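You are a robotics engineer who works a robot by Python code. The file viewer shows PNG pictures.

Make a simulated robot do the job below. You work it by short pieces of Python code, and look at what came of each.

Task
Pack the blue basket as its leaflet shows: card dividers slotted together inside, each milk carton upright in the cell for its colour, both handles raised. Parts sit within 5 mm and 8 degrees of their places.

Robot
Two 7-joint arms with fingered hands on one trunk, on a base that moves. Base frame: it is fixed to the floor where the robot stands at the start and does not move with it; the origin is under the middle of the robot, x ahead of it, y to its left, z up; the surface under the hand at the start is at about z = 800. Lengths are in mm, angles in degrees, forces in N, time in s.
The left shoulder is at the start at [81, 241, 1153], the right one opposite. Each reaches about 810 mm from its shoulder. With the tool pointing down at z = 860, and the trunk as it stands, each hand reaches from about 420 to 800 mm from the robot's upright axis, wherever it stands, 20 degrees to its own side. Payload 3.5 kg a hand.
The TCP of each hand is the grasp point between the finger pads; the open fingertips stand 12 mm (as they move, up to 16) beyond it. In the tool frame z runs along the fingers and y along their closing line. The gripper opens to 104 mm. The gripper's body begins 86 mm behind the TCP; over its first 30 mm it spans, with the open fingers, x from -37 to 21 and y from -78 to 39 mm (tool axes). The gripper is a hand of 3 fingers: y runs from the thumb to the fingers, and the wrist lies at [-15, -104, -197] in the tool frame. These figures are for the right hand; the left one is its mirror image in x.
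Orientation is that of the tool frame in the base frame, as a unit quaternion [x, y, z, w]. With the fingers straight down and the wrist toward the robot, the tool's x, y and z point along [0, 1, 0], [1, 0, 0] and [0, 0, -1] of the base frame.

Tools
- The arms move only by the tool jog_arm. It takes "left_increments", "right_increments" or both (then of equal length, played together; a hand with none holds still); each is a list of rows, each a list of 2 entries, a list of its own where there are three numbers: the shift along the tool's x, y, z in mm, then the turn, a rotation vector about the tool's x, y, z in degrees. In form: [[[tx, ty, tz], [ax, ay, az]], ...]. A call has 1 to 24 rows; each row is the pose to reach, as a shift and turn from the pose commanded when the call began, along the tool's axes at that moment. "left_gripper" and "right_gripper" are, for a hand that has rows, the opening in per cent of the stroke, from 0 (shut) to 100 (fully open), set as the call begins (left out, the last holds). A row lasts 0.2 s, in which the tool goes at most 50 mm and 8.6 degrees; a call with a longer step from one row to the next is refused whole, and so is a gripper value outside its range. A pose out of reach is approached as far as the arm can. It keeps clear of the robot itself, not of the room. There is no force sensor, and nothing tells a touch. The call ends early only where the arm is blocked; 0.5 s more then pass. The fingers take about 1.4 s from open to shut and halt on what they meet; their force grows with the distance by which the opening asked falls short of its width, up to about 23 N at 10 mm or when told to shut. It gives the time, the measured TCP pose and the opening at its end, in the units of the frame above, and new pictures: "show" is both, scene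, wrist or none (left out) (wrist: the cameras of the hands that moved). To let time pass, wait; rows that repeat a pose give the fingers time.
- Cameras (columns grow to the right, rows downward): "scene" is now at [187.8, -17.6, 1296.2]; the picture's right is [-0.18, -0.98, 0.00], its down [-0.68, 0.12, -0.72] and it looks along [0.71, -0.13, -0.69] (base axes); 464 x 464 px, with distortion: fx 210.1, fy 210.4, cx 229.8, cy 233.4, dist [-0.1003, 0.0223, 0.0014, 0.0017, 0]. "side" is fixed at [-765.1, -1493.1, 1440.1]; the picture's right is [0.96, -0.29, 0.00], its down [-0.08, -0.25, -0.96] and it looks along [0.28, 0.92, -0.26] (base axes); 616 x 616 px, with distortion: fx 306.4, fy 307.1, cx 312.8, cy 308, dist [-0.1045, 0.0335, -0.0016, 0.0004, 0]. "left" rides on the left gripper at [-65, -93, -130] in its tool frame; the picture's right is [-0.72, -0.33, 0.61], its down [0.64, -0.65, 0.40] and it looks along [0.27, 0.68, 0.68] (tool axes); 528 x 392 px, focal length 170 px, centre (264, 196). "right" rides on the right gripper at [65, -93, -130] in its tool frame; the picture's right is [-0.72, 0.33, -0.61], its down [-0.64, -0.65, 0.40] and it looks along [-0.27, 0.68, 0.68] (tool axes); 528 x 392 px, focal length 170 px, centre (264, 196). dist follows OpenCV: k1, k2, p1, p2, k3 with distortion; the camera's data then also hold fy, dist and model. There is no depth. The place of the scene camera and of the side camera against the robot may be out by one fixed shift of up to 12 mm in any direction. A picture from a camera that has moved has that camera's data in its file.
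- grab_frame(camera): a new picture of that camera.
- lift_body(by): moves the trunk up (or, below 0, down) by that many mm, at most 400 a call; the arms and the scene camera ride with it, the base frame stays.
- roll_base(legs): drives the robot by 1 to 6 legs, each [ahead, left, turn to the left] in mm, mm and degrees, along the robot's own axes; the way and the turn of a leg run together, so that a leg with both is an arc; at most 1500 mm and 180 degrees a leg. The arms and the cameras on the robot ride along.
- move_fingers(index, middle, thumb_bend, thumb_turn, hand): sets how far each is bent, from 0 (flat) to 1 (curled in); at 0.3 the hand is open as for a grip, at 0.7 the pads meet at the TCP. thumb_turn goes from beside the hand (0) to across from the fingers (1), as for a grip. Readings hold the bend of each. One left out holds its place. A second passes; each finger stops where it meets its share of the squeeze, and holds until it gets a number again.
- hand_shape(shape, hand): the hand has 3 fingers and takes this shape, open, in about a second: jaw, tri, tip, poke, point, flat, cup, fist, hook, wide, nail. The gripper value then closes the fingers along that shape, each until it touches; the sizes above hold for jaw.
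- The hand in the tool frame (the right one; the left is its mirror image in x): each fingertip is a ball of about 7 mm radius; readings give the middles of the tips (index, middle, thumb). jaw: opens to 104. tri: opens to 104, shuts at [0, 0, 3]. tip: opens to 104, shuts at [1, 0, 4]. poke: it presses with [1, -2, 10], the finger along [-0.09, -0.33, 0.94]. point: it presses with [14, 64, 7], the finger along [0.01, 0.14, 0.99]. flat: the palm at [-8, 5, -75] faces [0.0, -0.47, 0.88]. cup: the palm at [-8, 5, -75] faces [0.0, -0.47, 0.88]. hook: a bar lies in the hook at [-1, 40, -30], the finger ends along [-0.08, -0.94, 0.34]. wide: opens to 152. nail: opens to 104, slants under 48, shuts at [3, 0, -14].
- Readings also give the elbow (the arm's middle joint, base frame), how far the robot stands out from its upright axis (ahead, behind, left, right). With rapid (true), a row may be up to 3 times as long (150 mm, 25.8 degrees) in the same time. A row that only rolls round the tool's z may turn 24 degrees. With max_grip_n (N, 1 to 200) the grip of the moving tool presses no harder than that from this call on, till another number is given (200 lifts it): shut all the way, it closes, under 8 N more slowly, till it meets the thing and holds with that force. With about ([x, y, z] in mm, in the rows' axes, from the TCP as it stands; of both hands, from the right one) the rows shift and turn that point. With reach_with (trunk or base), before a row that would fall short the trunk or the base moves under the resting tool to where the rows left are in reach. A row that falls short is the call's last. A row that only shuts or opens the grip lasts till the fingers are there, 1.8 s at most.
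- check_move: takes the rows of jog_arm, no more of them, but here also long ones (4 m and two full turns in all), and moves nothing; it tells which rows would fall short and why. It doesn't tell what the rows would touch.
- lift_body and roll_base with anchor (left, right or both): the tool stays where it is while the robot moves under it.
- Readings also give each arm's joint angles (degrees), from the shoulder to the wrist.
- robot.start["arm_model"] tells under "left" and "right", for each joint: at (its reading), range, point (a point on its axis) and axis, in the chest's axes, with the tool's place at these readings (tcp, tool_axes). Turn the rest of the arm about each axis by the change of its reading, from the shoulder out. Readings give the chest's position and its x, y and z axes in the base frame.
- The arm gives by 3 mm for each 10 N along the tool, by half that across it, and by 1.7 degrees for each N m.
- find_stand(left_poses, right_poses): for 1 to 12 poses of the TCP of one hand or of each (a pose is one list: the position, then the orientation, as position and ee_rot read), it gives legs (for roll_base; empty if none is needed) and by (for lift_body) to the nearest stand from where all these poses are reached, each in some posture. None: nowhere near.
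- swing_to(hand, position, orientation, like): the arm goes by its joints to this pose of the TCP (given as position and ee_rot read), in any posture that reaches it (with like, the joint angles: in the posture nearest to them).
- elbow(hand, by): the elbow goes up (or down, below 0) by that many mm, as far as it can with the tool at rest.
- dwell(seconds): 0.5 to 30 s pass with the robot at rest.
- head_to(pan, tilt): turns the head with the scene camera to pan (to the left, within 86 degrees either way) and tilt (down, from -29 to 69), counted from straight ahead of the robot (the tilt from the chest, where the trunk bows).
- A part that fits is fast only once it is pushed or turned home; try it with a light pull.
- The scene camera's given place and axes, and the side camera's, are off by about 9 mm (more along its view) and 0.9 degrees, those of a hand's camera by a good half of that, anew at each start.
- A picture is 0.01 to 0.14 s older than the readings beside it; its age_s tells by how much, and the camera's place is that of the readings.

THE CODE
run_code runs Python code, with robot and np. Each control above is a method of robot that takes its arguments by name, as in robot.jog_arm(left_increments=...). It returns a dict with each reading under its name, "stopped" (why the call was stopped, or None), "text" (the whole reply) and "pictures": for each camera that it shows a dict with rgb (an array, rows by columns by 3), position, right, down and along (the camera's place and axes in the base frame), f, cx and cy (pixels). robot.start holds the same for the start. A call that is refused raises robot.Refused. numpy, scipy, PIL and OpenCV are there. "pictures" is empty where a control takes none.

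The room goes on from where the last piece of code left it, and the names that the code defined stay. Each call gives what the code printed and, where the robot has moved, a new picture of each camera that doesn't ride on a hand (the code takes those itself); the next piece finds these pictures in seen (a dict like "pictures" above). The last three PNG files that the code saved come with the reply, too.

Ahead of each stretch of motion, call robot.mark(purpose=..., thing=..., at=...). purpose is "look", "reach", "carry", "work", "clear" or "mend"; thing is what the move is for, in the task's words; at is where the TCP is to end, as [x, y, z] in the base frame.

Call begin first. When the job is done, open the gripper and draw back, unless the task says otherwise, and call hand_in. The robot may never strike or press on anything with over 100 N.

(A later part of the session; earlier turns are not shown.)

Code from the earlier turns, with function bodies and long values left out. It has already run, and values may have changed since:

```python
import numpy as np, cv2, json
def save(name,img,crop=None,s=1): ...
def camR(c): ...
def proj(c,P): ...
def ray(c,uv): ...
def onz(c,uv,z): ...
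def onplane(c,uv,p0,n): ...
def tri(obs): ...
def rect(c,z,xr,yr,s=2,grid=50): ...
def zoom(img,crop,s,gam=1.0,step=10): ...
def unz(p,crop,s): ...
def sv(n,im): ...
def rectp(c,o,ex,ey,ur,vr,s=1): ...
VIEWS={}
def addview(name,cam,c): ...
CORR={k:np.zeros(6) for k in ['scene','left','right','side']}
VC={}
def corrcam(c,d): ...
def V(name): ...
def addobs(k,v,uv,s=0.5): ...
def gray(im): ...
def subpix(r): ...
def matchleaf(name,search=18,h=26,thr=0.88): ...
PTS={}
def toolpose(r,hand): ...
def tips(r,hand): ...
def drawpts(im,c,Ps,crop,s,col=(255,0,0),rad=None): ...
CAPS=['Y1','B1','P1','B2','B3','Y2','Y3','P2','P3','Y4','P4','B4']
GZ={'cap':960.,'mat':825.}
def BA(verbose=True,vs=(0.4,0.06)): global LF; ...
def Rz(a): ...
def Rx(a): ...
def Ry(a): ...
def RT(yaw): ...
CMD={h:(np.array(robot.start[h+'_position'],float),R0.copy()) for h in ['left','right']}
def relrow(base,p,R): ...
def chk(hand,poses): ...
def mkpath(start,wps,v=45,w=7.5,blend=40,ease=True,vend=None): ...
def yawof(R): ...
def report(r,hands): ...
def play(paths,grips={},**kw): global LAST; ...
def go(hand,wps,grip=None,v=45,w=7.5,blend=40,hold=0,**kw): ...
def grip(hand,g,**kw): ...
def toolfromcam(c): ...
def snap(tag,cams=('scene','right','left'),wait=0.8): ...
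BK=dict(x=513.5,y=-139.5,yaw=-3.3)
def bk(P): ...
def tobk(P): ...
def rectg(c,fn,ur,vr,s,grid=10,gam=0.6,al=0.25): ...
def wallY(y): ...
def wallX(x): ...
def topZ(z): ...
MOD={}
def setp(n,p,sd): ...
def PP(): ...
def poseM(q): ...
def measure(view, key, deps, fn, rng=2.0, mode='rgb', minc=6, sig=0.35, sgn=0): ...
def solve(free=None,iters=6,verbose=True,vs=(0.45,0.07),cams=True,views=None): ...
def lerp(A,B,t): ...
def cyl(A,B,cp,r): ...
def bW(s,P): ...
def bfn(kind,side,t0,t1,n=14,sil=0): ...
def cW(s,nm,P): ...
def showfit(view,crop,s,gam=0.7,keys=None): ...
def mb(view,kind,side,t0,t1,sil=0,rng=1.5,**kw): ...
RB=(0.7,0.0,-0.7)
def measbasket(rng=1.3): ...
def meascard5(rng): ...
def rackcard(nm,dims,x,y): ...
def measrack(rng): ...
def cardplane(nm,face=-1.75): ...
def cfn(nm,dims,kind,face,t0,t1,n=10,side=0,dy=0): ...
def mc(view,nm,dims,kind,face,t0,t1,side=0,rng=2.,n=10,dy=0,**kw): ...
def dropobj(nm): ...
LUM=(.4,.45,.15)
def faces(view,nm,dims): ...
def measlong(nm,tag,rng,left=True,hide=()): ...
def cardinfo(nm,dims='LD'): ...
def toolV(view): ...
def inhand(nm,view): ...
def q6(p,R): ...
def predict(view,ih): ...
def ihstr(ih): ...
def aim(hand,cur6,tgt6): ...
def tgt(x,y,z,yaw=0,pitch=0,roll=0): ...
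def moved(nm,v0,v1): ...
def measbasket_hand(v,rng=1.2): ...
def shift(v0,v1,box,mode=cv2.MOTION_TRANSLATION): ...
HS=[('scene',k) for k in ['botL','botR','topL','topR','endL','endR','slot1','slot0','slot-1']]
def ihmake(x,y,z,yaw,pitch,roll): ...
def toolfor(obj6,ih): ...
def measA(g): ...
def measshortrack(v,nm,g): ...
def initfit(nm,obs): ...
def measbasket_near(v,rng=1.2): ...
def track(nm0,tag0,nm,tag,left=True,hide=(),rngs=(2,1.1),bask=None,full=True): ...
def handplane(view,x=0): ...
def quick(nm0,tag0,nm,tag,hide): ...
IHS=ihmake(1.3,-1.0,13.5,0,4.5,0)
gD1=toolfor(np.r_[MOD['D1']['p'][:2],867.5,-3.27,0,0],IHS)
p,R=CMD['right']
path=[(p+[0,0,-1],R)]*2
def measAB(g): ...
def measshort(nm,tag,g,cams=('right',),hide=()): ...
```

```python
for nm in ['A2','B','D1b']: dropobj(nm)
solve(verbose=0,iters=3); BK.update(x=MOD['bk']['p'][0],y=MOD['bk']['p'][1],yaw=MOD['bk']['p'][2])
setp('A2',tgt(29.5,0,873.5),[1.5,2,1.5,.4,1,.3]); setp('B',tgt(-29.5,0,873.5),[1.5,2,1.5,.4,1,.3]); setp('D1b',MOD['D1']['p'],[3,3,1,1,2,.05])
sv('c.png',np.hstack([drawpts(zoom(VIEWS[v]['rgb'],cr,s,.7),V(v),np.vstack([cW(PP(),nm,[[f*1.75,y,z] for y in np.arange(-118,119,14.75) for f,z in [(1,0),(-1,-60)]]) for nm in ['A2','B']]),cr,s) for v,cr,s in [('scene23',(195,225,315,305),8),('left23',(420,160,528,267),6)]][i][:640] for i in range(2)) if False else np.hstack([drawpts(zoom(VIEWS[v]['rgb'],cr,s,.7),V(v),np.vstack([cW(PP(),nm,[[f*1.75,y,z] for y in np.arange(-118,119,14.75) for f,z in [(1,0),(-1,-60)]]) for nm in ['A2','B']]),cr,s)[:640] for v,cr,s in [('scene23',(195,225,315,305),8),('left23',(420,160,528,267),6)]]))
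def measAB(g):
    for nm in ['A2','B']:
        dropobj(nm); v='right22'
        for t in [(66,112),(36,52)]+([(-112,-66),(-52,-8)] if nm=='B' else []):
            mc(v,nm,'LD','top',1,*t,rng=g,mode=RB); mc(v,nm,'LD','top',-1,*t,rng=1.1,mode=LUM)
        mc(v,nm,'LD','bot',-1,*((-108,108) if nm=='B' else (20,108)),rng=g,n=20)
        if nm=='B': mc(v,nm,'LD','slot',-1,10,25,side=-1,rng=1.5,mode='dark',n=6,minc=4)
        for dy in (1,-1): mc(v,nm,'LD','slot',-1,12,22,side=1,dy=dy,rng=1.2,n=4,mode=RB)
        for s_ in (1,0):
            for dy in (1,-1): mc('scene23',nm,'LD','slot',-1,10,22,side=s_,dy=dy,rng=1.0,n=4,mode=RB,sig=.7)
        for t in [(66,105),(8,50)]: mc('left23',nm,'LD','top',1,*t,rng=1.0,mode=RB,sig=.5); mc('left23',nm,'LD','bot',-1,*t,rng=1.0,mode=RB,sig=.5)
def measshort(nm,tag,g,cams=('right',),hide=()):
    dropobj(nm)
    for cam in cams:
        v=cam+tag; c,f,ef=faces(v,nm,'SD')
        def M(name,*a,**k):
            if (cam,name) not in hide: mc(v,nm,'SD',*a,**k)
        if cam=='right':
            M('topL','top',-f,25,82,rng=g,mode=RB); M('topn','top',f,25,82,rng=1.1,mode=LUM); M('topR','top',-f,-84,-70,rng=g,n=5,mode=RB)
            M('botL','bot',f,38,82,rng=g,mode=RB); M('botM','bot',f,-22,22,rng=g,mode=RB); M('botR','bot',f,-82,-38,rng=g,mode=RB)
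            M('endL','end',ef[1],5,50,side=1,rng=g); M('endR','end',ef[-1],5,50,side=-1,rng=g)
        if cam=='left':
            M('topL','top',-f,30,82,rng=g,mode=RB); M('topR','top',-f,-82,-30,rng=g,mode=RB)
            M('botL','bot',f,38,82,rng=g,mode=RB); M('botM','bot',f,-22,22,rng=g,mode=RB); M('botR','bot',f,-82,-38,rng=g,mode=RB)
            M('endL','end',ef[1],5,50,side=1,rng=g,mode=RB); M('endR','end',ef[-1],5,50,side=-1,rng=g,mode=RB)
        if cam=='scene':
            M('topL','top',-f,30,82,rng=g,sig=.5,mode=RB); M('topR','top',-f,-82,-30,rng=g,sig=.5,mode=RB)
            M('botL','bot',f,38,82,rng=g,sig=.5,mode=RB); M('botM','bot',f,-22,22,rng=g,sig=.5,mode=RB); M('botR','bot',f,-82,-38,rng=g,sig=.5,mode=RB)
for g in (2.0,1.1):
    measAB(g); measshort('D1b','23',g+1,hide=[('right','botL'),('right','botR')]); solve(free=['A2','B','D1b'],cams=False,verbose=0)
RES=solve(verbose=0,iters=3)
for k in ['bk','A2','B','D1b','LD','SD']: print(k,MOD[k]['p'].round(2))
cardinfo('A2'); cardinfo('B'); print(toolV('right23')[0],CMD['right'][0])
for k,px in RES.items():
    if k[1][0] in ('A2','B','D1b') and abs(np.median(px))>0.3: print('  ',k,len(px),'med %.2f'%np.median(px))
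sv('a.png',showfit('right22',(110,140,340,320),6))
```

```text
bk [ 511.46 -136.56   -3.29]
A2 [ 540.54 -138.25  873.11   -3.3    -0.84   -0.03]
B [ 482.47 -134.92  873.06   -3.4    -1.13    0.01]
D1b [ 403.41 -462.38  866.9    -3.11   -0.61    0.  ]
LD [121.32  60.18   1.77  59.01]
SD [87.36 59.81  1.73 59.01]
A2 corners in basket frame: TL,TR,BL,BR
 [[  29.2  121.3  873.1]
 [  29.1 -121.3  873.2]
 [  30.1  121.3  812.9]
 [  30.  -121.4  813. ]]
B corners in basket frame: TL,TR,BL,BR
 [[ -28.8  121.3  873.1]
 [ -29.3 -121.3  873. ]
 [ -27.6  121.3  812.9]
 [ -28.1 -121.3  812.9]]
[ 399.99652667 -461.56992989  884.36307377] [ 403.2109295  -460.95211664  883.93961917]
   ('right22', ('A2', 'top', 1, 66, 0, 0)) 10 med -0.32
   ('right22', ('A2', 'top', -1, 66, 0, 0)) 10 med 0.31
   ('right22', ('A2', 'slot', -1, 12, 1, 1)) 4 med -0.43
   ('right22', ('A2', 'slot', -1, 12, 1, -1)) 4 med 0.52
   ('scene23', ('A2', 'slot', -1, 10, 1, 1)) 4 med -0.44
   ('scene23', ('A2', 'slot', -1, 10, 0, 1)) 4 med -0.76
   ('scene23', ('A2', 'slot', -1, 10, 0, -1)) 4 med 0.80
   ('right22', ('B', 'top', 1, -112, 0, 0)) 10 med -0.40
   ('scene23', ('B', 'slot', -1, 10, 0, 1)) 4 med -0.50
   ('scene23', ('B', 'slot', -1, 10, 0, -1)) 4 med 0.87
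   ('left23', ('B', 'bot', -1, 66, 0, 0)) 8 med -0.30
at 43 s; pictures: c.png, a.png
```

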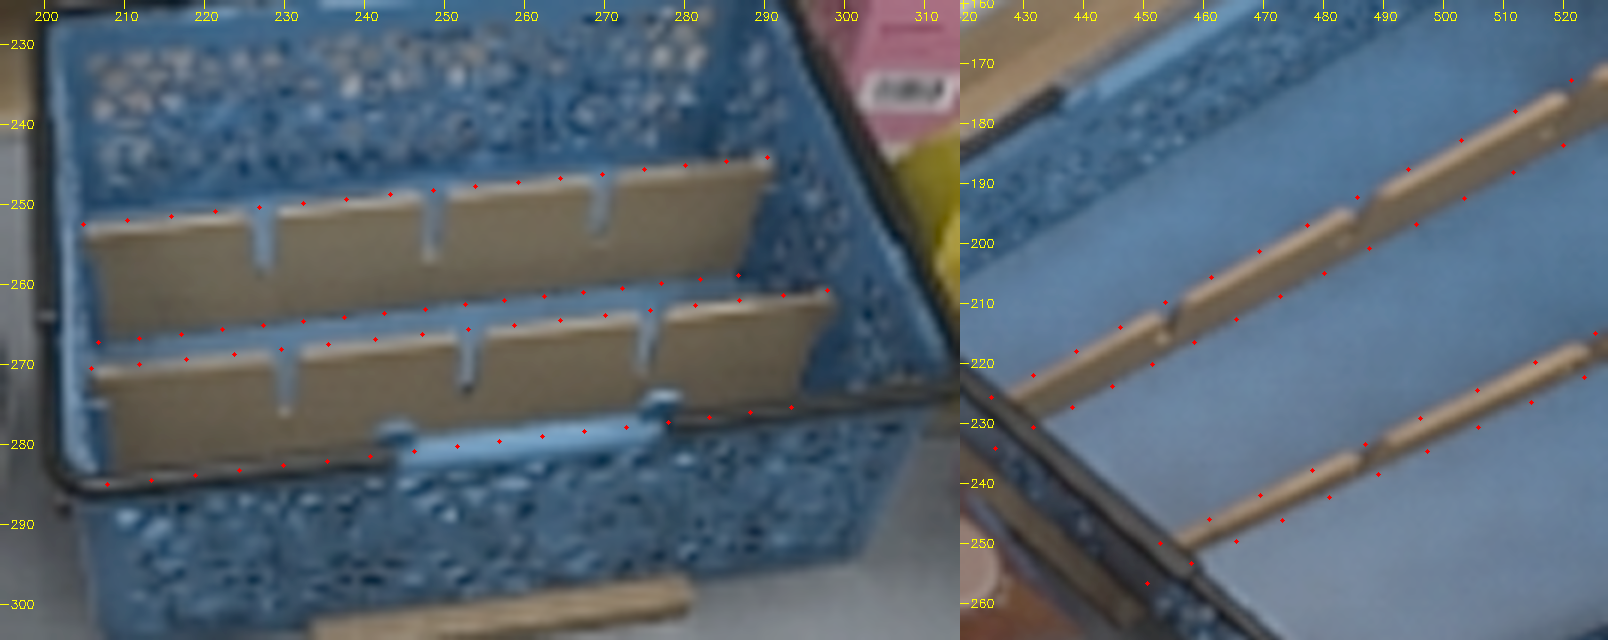

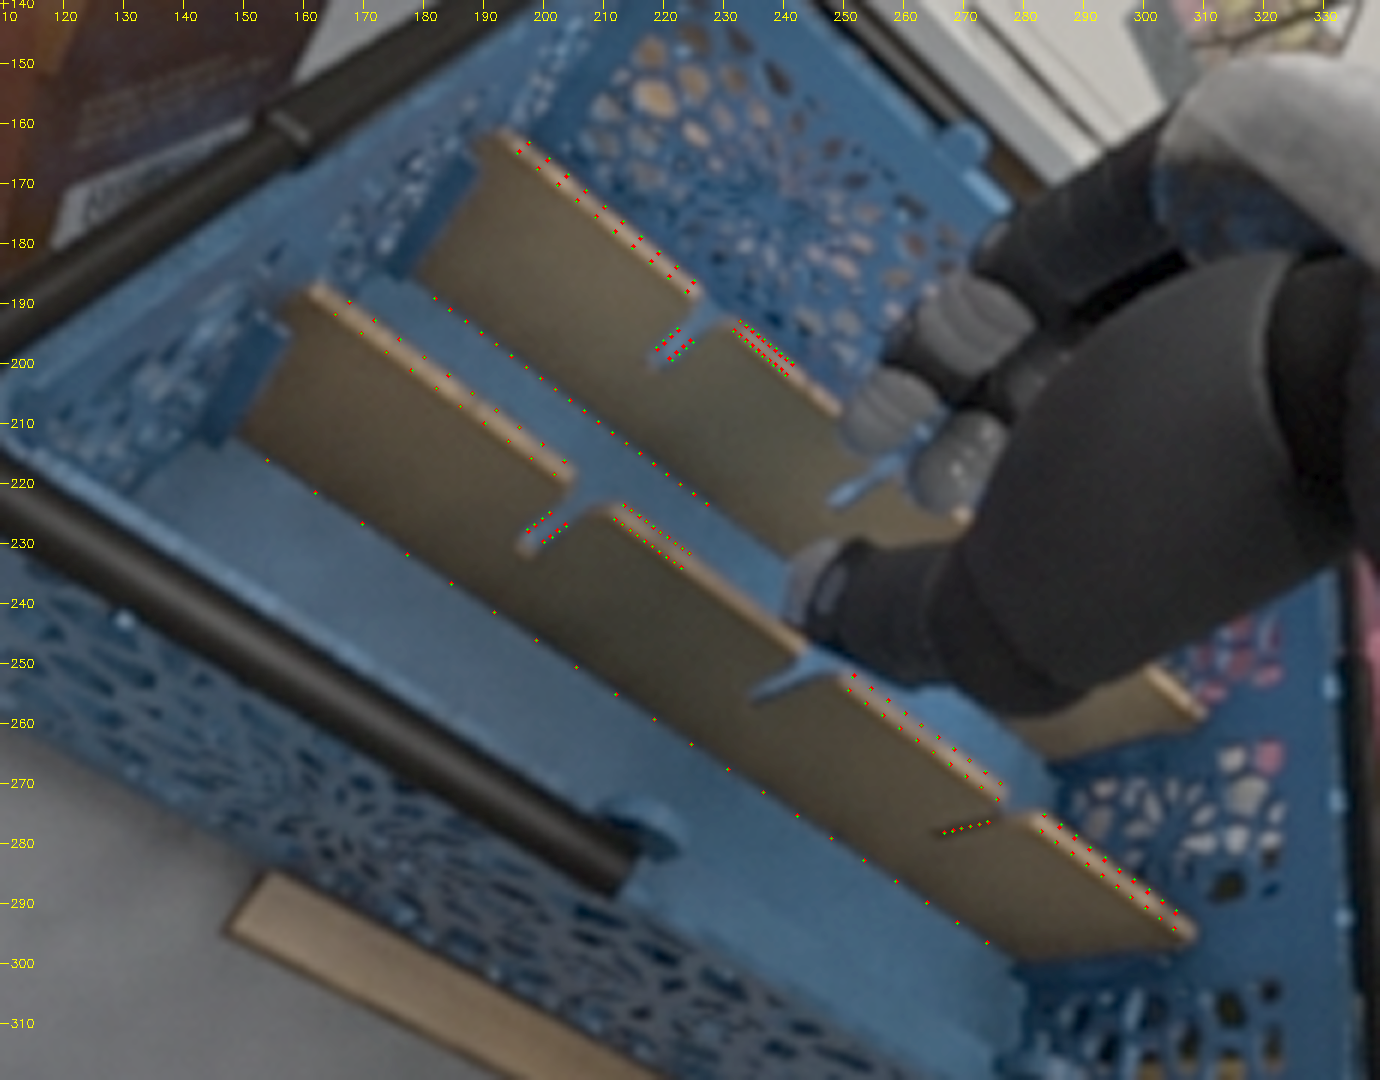

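```python
gD1=toolfor(np.r_[MOD['D1b']['p'][:2],867.3,-3.2,0,0],IHS)
r=go('right',[(gD1[0]+[0.7,0,-0.5],gD1[1])],v=12)
r=grip('right',0)
def tgts(x,y,z,yaw=0,pitch=0,roll=0): return np.r_[bk([x,y,z]),BK['yaw']+90+yaw,pitch,roll]
def carrypath(hov,zc=1022):
    p,R=CMD['right']
    return mkpath((p,R),[(np.r_[p[:2],zc],R),(np.r_[hov[0][:2],zc],hov[1]),hov],v=44,w=8,blend=25)
hov=toolfor(tgts(0,59,986),IHS); print(hov[0])
path=carrypath(hov); print(len(path)); print(chk('right',path[:24]))
```

```text
right pos [ 404.6 -460.3  853.8] err [0.7 1.1 0.6] [ 0.14  0.12 -0.2 ] yaw -3.41 gap 19.9 tips [[6.8, 16.5, 4.0], [-10.9, 15.9, 4.0], [-0.1, -16.7, 2.6]] 
   q [77.8, 103.1, -95.4, 123.8, 44.2, -31.3, 50.7] elbow [44.0, -542.4, 1166.0]
t 43.8 stopped None chest [61.3, 0.7, 1156.4] base [3.6, -0.2, -0.0]
right pos [ 404.3 -460.5  854.1] err [0.4 0.9 0.9] [-0.02  0.12 -0.21] yaw -3.41 gap 0.0 tips [[5.6, 3.3, 4.7], [-10.5, 6.3, 3.8], [0.0, -7.9, 2.9]] 
   q [77.8, 103.2, -95.4, 123.8, 44.2, -31.4, 50.6] elbow [41.1, -538.9, 1164.8]
t 45.1 stopped None chest [61.2, 0.7, 1156.4] base [3.6, -0.2, -0.0]
[513.82868958 -77.83862592 972.43961917]
19
every row is in reach
right fingertips at the last pose, as now bent (base frame): [[508.0, -73.0, 969.0], [525.0, -72.0, 970.0], [513.0, -85.0, 969.0]]
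at 45 s; pictures: scene, side
```

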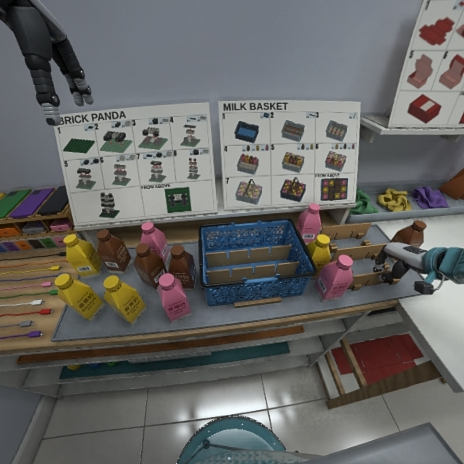

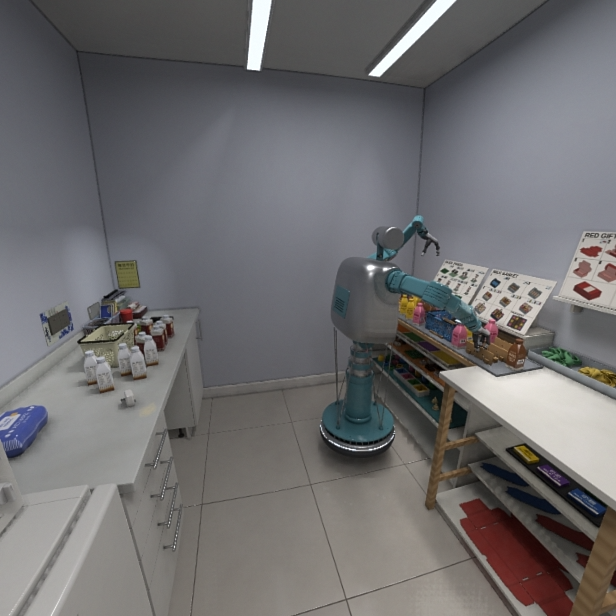

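```python
robot.mark(purpose='carry',thing='first cross card divider',at=(hov[0]+[0,0,-113]).round().tolist())
r=play({'right':path})
snap('24')
setp('s24',predict('right24',IHS),[10,10,10,4,6,3])
for v in ['right24','scene24','left24']: print(matchleaf(v,search=6,thr=0.93))
for g in (5,3,1.5,1.1):
    measshort('s24','24',g,cams=('right',) if g>2 else ('right','left')); solve(free=['s24'],cams=False,verbose=0)
print(MOD['s24']['p'].round(2),ihstr(inhand('s24','right24'))); cardinfo('s24','SD')
sv('a.png',showfit('right24',(60,60,400,392),4)); sv('b.png',np.hstack([showfit('scene24',(190,190,325,310),6),showfit('left24',(400,160,528,280),6)]))
```

```text
right pos [513.2 -76.  972.2] err [-0.6  1.8 -0.2] [-0.03  0.02 -0.15] yaw 86.56 gap 0.0 tips [[5.6, 3.0, 3.9], [-10.1, 4.7, 2.4], [0.0, -7.9, 2.9]] 
   q [87.2, 36.5, -70.0, 92.9, 102.9, -67.8, -34.9] elbow [338.2, -397.5, 1103.0]
t 49.4 stopped None chest [61.4, 0.7, 1155.8] base [3.6, -0.2, -0.0]
0
22
15
[514.82 -72.29 985.68  89.93   2.31  -1.44] [ 3.15 -0.66 12.33  3.48  6.82 -1.01]
s24 corners in basket frame: TL,TR,BL,BR
 [[-87.5  59.4 983.5]
 [ 86.9  69.3 987.9]
 [-85.9  57.1 923.7]
 [ 88.5  67.  928.1]]
at 49 s; pictures: scene, side, a.png, b.png
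```

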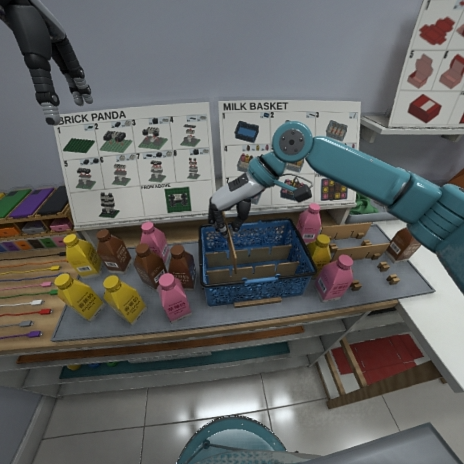

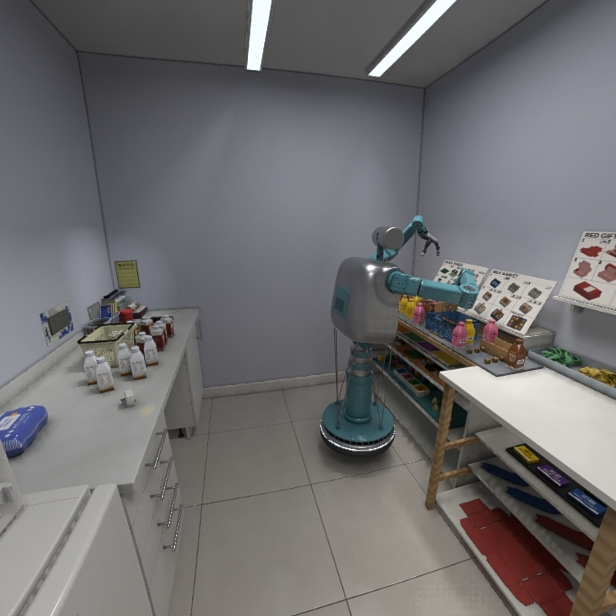

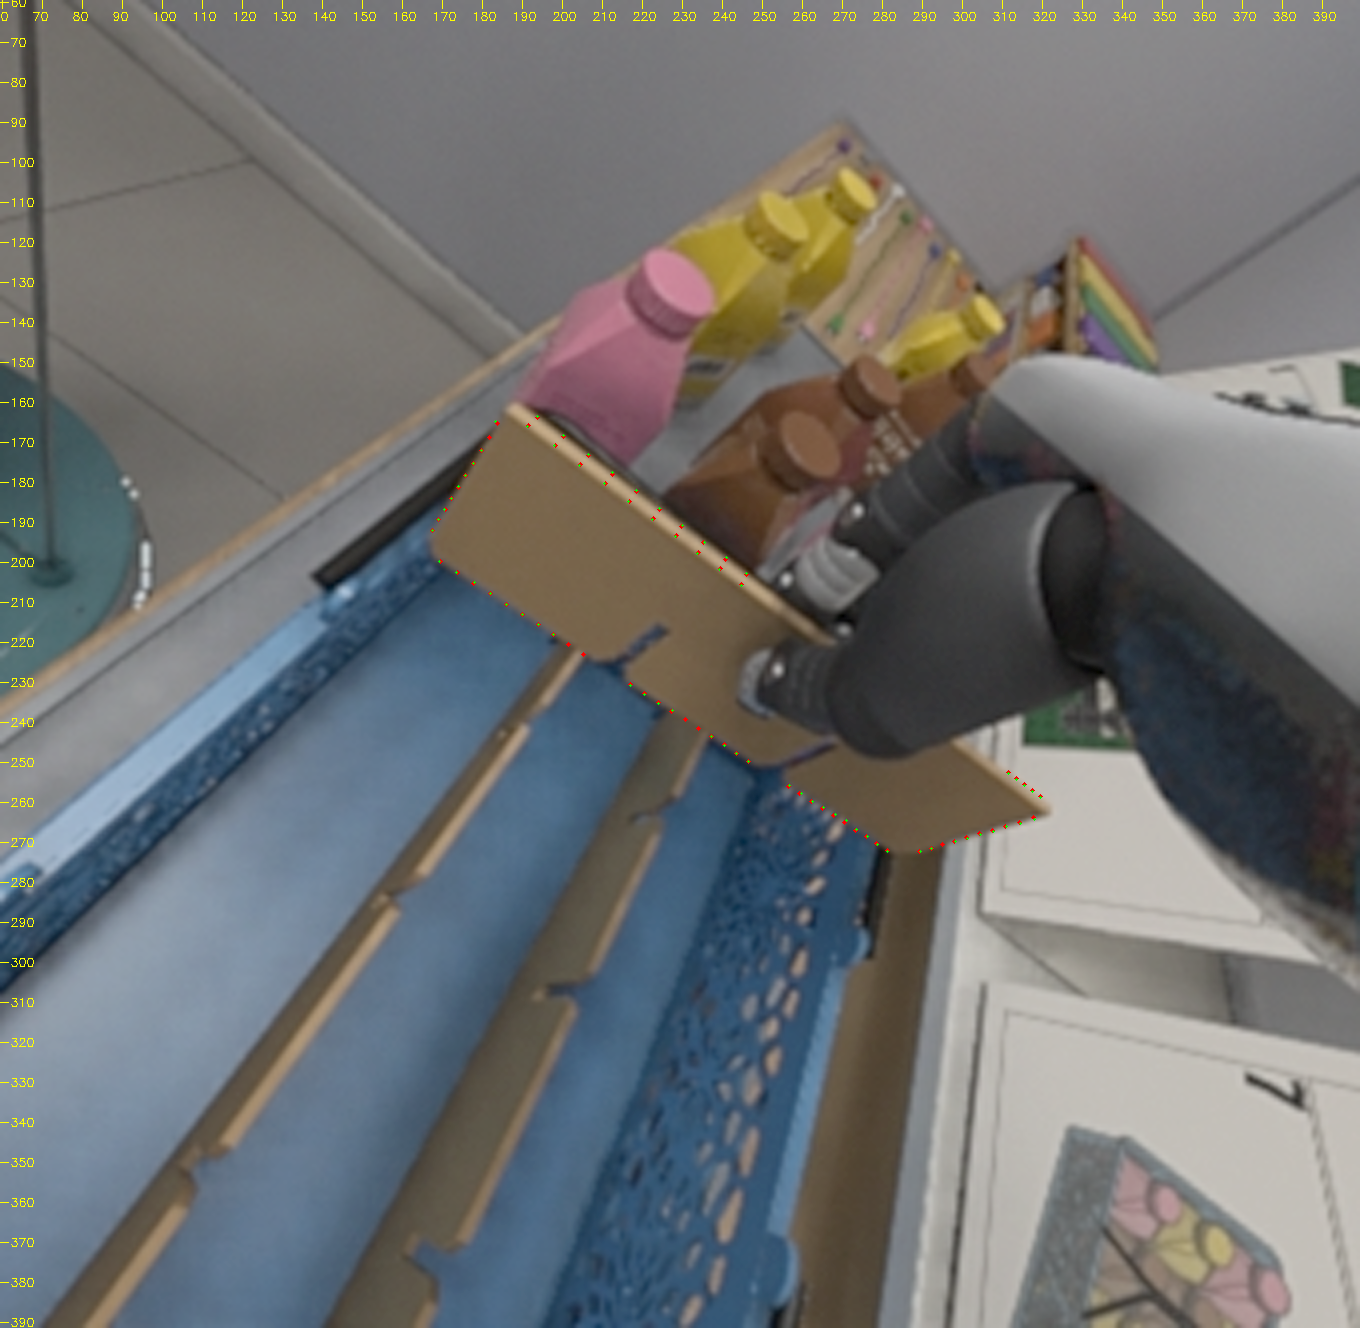

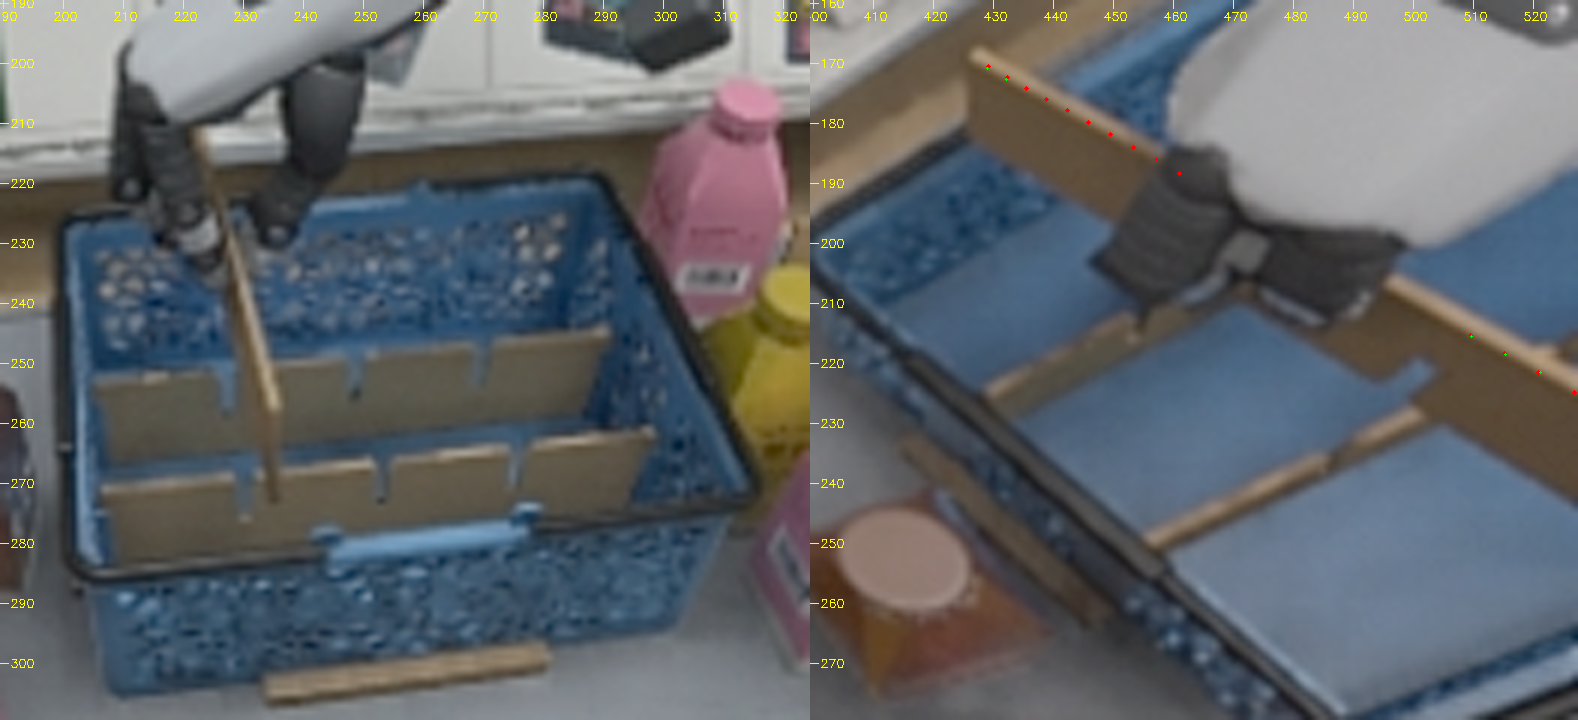

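```python
def outline(nm,dims):
    L,Hc,t,pt=MOD[dims]['p']; P=[]
    for f in (1,-1):
        P+=[[f*t,y,z] for y in np.linspace(-L,L,17) for z in (0,-Hc)]+[[f*t,s*L,z] for z in np.linspace(-Hc,0,6) for s in (1,-1)]
    return cW(PP(),nm,P)
def ov(v,crop,s,objs,extra=None):
    im=zoom(VIEWS[v]['rgb'],crop,s,.7); c=V(v)
    for nm,d in objs:
        for uv in proj(c,outline(nm,d)):
            x,y=(uv-crop[:2]+.5)*s-.5
            if abs(x)<5e3: cv2.circle(im,(int(round(x)),int(round(y))),1,(255,0,0),-1)
    if extra is not None: drawpts(im,c,extra,crop,s,col=(0,255,0))
    return im
sv('a.png',ov('right24',(60,90,340,392),5,[('A2','LD'),('B','LD')],[PTS[k] for k in CAPS]))
sv('b.png',np.hstack([ov('scene24',(205,200,265,290),9,[('s24','SD')]),ov('left24',(415,160,528,250),9,[('s24','SD')])]))
```

```text
at 49 s; pictures: a.png, b.png
```

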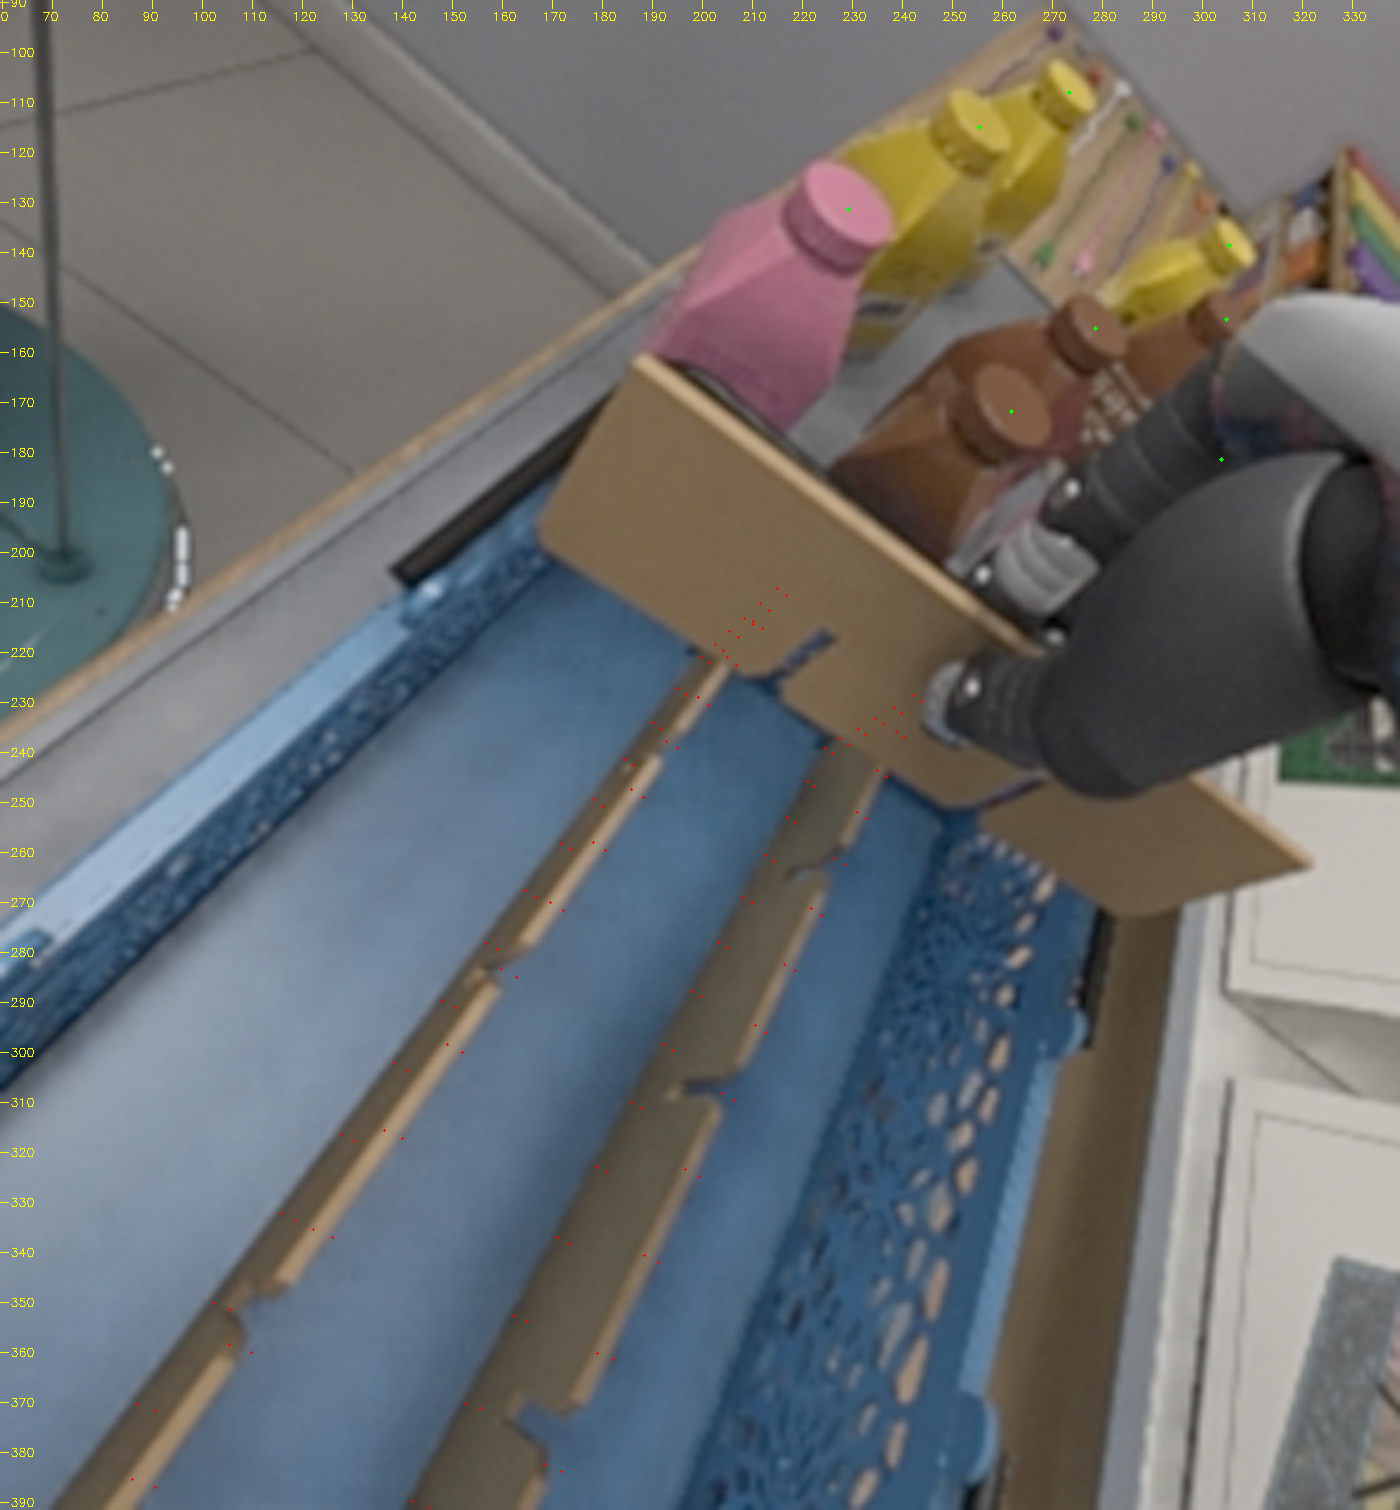

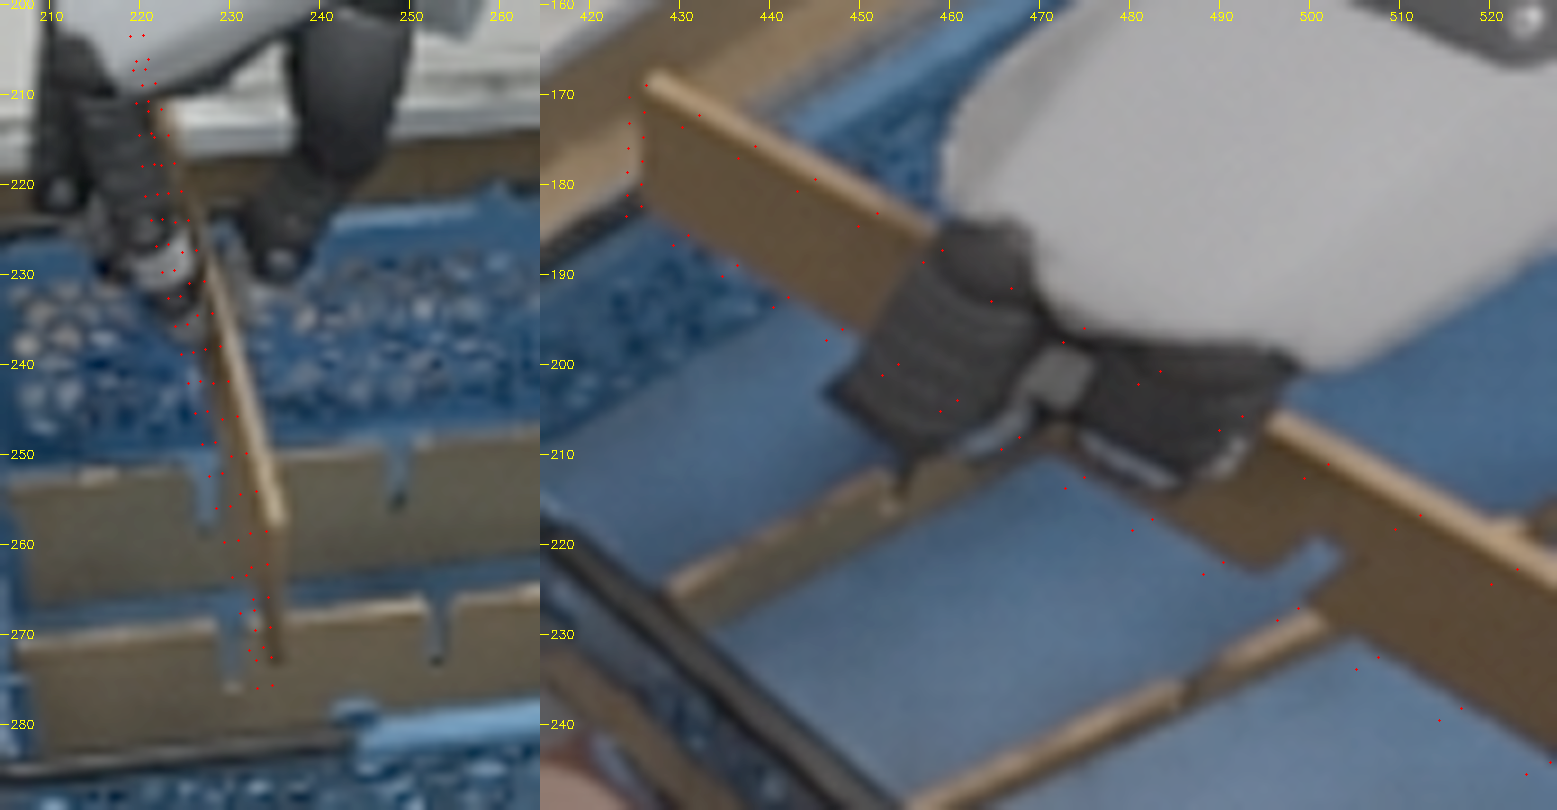

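```python
a5=((60,90),5)
for k,p in dict(P2=(846,205),Y3=(980,122),Y2=(1070,89),B2=(1094,324),B3=(1010,408),Y1=(1234,243)).items(): addobs(k,'right24',unz(p,*a5),0.6)
def mouthfn(nm,side,sg):
    def fn(s,cp):
        y=side*s['LD'][3]+sg*s['mw'][0]
        A,B=lerp([0,y,0],[1,y,0],[0.]); return cW(s,nm,A),cW(s,nm,B)
    return fn
setp('mw',[4.6],[0.5])
def measAB2(v,g,sides=(1,0,-1),spans=((66,100),(8,50),(-50,-8),(-100,-66))):
    for nm in ['A2','B']:
        for t in spans:
            mc(v,nm,'LD','top',1,*t,rng=g,mode=RB,n=6); mc(v,nm,'LD','bot',-1,*t,rng=g,mode=RB,n=6)
            if g<1.5: mc(v,nm,'LD','top',-1,*t,rng=1.1,mode=LUM,n=6)
        if g<1.5:
            for sd_ in sides:
                for sg in (1,-1): measure(v,(nm,'mouth',sd_,sg),[nm,'LD','mw'],mouthfn(nm,sd_,sg),rng=2.5,mode=(1,0,0),minc=5,sig=0.5)
def measshortL(nm,tag,g,spans=((35,82),(-82,-45))):
    v='left'+tag; c,f,ef=faces(v,nm,'SD')
    for t in spans: mc(v,nm,'SD','top',-f,*t,rng=g,mode=RB); mc(v,nm,'SD','bot',f,max(t[0],38) if t[0]>0 else t[0],t[1],rng=g,mode=RB)
    mc(v,nm,'SD','end',ef[-1],5,45,side=-1,rng=g)
def measshortS(nm,tag,g):
    v='scene'+tag
    for f in (1,-1): mc(v,nm,'SD','top',f,25,84,rng=g,mode=LUM,sig=.5)
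for g in (3,2,1.2,1.2):
    measAB2('right24',g); measshort('s24','24',1.1); measshortL('s24','24',g+.5)
    if g<1.5: measshortS('s24','24',1.0); matchleaf('right24',search=8,thr=.9)
    RES=solve(verbose=0,iters=3)
for c in CORR: print(c,CORR[c].round(2))
for k in ['bk','A2','B','s24','LD','SD','mw']: print(k,MOD[k]['p'].round(2))
print(VC['right24'].round(2),GZ); cardinfo('A2'); cardinfo('B'); cardinfo('s24','SD'); print(ihstr(inhand('s24','right24')))
for k,px in RES.items():
    if k[0][-2:]=='24' and abs(np.median(px))>0.35: print('  ',k,len(px),'med %.2f'%np.median(px))
sv('a.png',showfit('right24',(60,150,340,392),5))
sv('b.png',np.hstack([ov('scene24',(205,200,265,290),9,[('s24','SD')]),ov('left24',(415,160,528,250),9,[('s24','SD')])]))
```

```text
scene [ 5.14  5.7  -7.63 -0.19  0.04  0.36]
left [-5.26  5.03  8.4   0.43  0.29  0.41]
right [ 4.34  3.77 -4.81 -0.32  0.47 -0.59]
side [ 3.08 -0.96  5.47 -0.61  0.29  0.18]
bk [ 510.67 -136.35   -3.29]
A2 [ 539.74 -138.16  873.08   -3.26   -0.62   -0.  ]
B [ 481.9  -134.86  872.72   -3.39   -0.75    0.01]
s24 [515.   -75.75 987.94  90.36   1.61  -0.91]
LD [121.32  60.14   1.77  59.01]
SD [86.81 59.73  1.75 58.98]
mw [4.84]
[ 0.16  0.38 -0.19 -0.1  -0.04  0.01] {'cap': np.float64(945.4368953564114), 'mat': np.float64(806.0322722552661), 'div': np.float64(867.8738132408329)}
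A2 corners in basket frame: TL,TR,BL,BR
 [[  29.1  121.2  873.1]
 [  29.2 -121.5  873.1]
 [  29.7  121.2  812.9]
 [  29.8 -121.5  813. ]]
B corners in basket frame: TL,TR,BL,BR
 [[ -28.6  121.2  872.7]
 [ -29.  -121.5  872.7]
 [ -27.8  121.2  812.6]
 [ -28.2 -121.5  812.6]]
s24 corners in basket frame: TL,TR,BL,BR
 [[-85.8  55.2 986.6]
 [ 87.5  66.3 989.3]
 [-84.7  53.6 926.9]
 [ 88.5  64.7 929.6]]
[ 0.46 -0.68 14.93  3.96  6.02 -0.45]
   ('right24', ('A2', 'mouth', 0, 1)) 1 med -0.45
   ('right24', ('A2', 'mouth', 0, -1)) 1 med 0.97
   ('right24', ('A2', 'mouth', -1, -1)) 1 med -0.38
at 49 s; pictures: a.png, b.png
```

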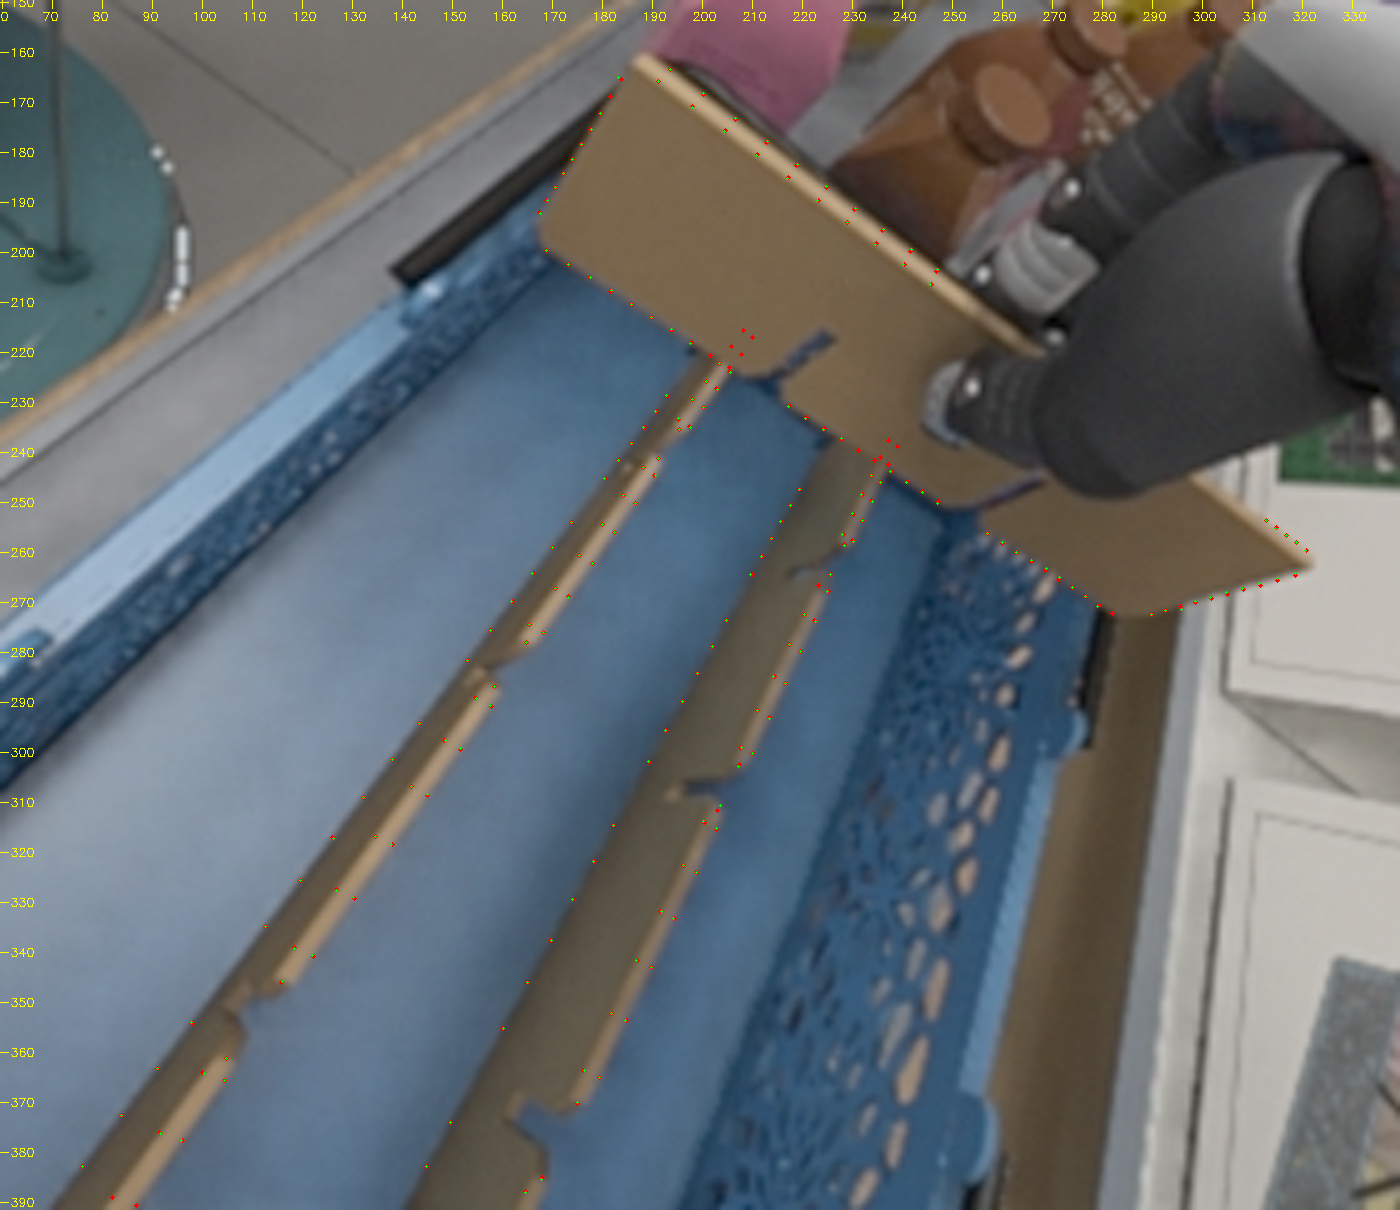

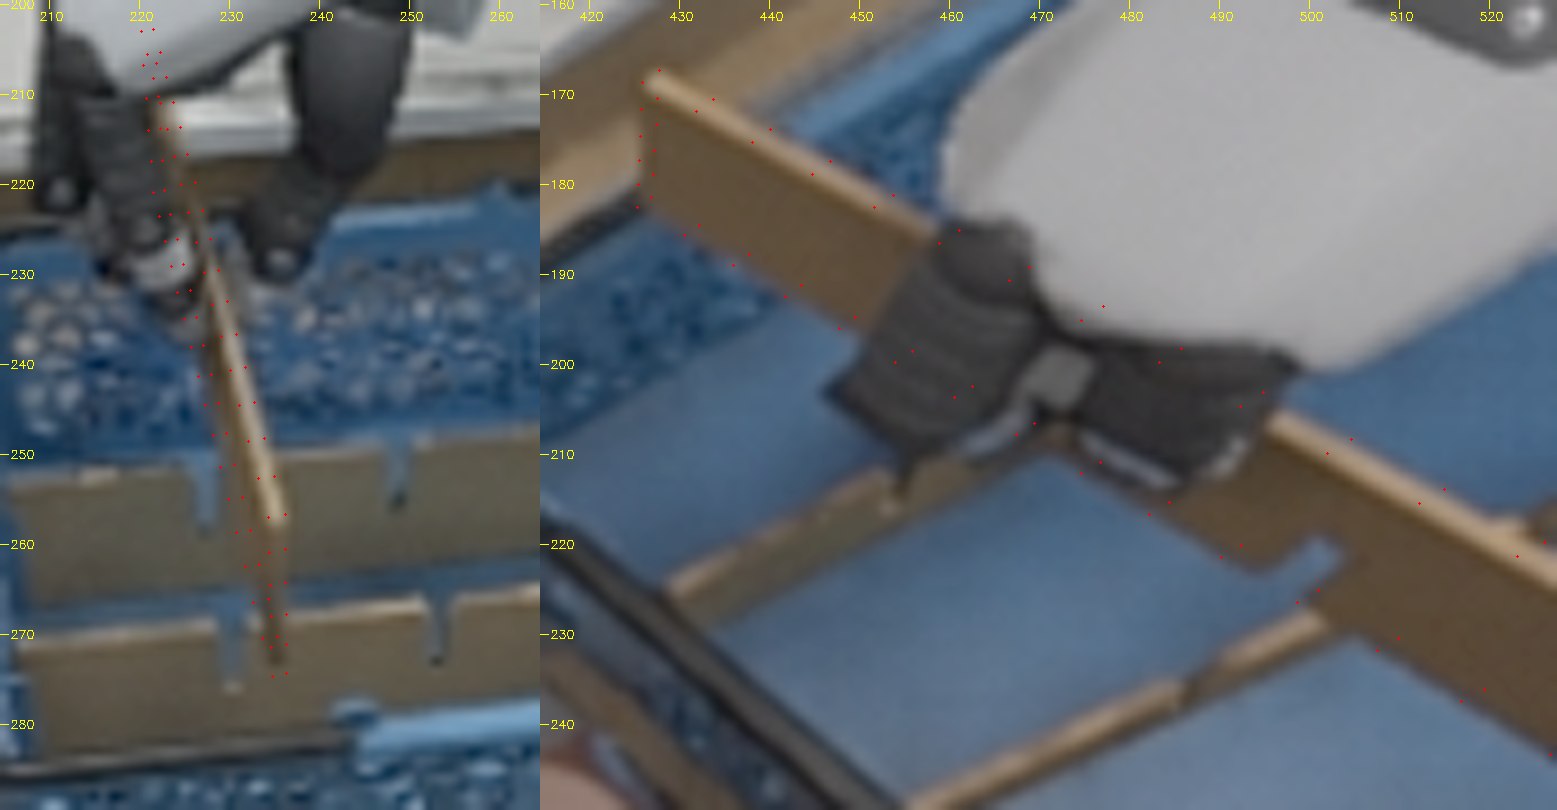

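```python
cur=MOD['s24']['p']; p1=aim('right',cur,tgts(0.3,58.9,980)); p2=aim('right',cur,tgts(0.3,58.9,939)); print(p2[0]-CMD['right'][0])
r=play({'right':mkpath(CMD['right'],[p1],v=5,w=2.2,ease=False)+mkpath(p1,[p2],v=8)})
def trackS(nm0,tag0,nm,tag,spans=((35,82),(-82,-45)),hide=(),ABspans=((8,50),(-50,-8),(-100,-66)),sides=(0,-1),full=True,useL=True,useS=True,ih=None,rngs=(3,1.5,1.1)):
    setp(nm,predict('right'+tag,ih if ih is not None else inhand(nm0,'right'+tag0)),[10,10,10,4,6,3])
    for v in ['scene','left']: matchleaf(v+tag,search=6,thr=0.93)
    for g in rngs:
        measshort(nm,tag,g,hide=hide)
        if useL and g<=3: measshortL(nm,tag,g,spans)
        if useS and g<1.2: measshortS(nm,tag,1.0)
        solve(free=[nm],cams=False,verbose=0)
    if full:
        measAB2('right'+tag,1.4,sides,ABspans); solve(verbose=0,iters=3)
    print(nm,MOD[nm]['p'].round(2),'in hand',ihstr(inhand(nm,'right'+tag)),'\n A',MOD['A2']['p'].round(2),'B',MOD['B']['p'].round(2)); cardinfo(nm,'SD')
snap('25'); trackS('s24','24','s25','25')
sv('a.png',showfit('right25',(100,130,360,360),5.5))
sv('b.png',np.hstack([ov('scene25',(205,210,265,300),9,[('s25','SD')]),ov('left25',(415,170,528,260),9,[('s25','SD')])]))
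```

```text
[ -1.01030336  -1.28357869 -48.96962234]
right pos [513.1 -78.8 924.3] err [0.3 0.3 0.8] [ 0.09 -0.07 -0.13] yaw 82.83 gap 0.0 tips [[5.6, 3.0, 3.9], [-10.1, 4.7, 2.4], [0.0, -7.9, 2.9]] 
   q [80.7, 38.4, -70.7, 94.0, 99.6, -61.7, -35.1] elbow [321.6, -407.2, 1077.0]
t 51.5 stopped None chest [61.3, 0.7, 1155.8] base [3.6, -0.2, -0.0]
s25 [514.08 -80.06 939.79  87.01  -0.31  -0.1 ] in hand [-0.03  0.44 15.64  4.1   5.93 -0.59] 
 A [ 539.71 -138.    872.78   -3.23   -0.62    0.13] B [ 481.89 -134.72  872.59   -3.4    -0.69   -0.01]
s25 corners in basket frame: TL,TR,BL,BR
 [[-86.6  55.7 939.6]
 [ 87.3  56.6 939.9]
 [-86.5  56.  880.1]
 [ 87.4  56.9 880.4]]
at 52 s; pictures: scene, side, a.png, b.png
```

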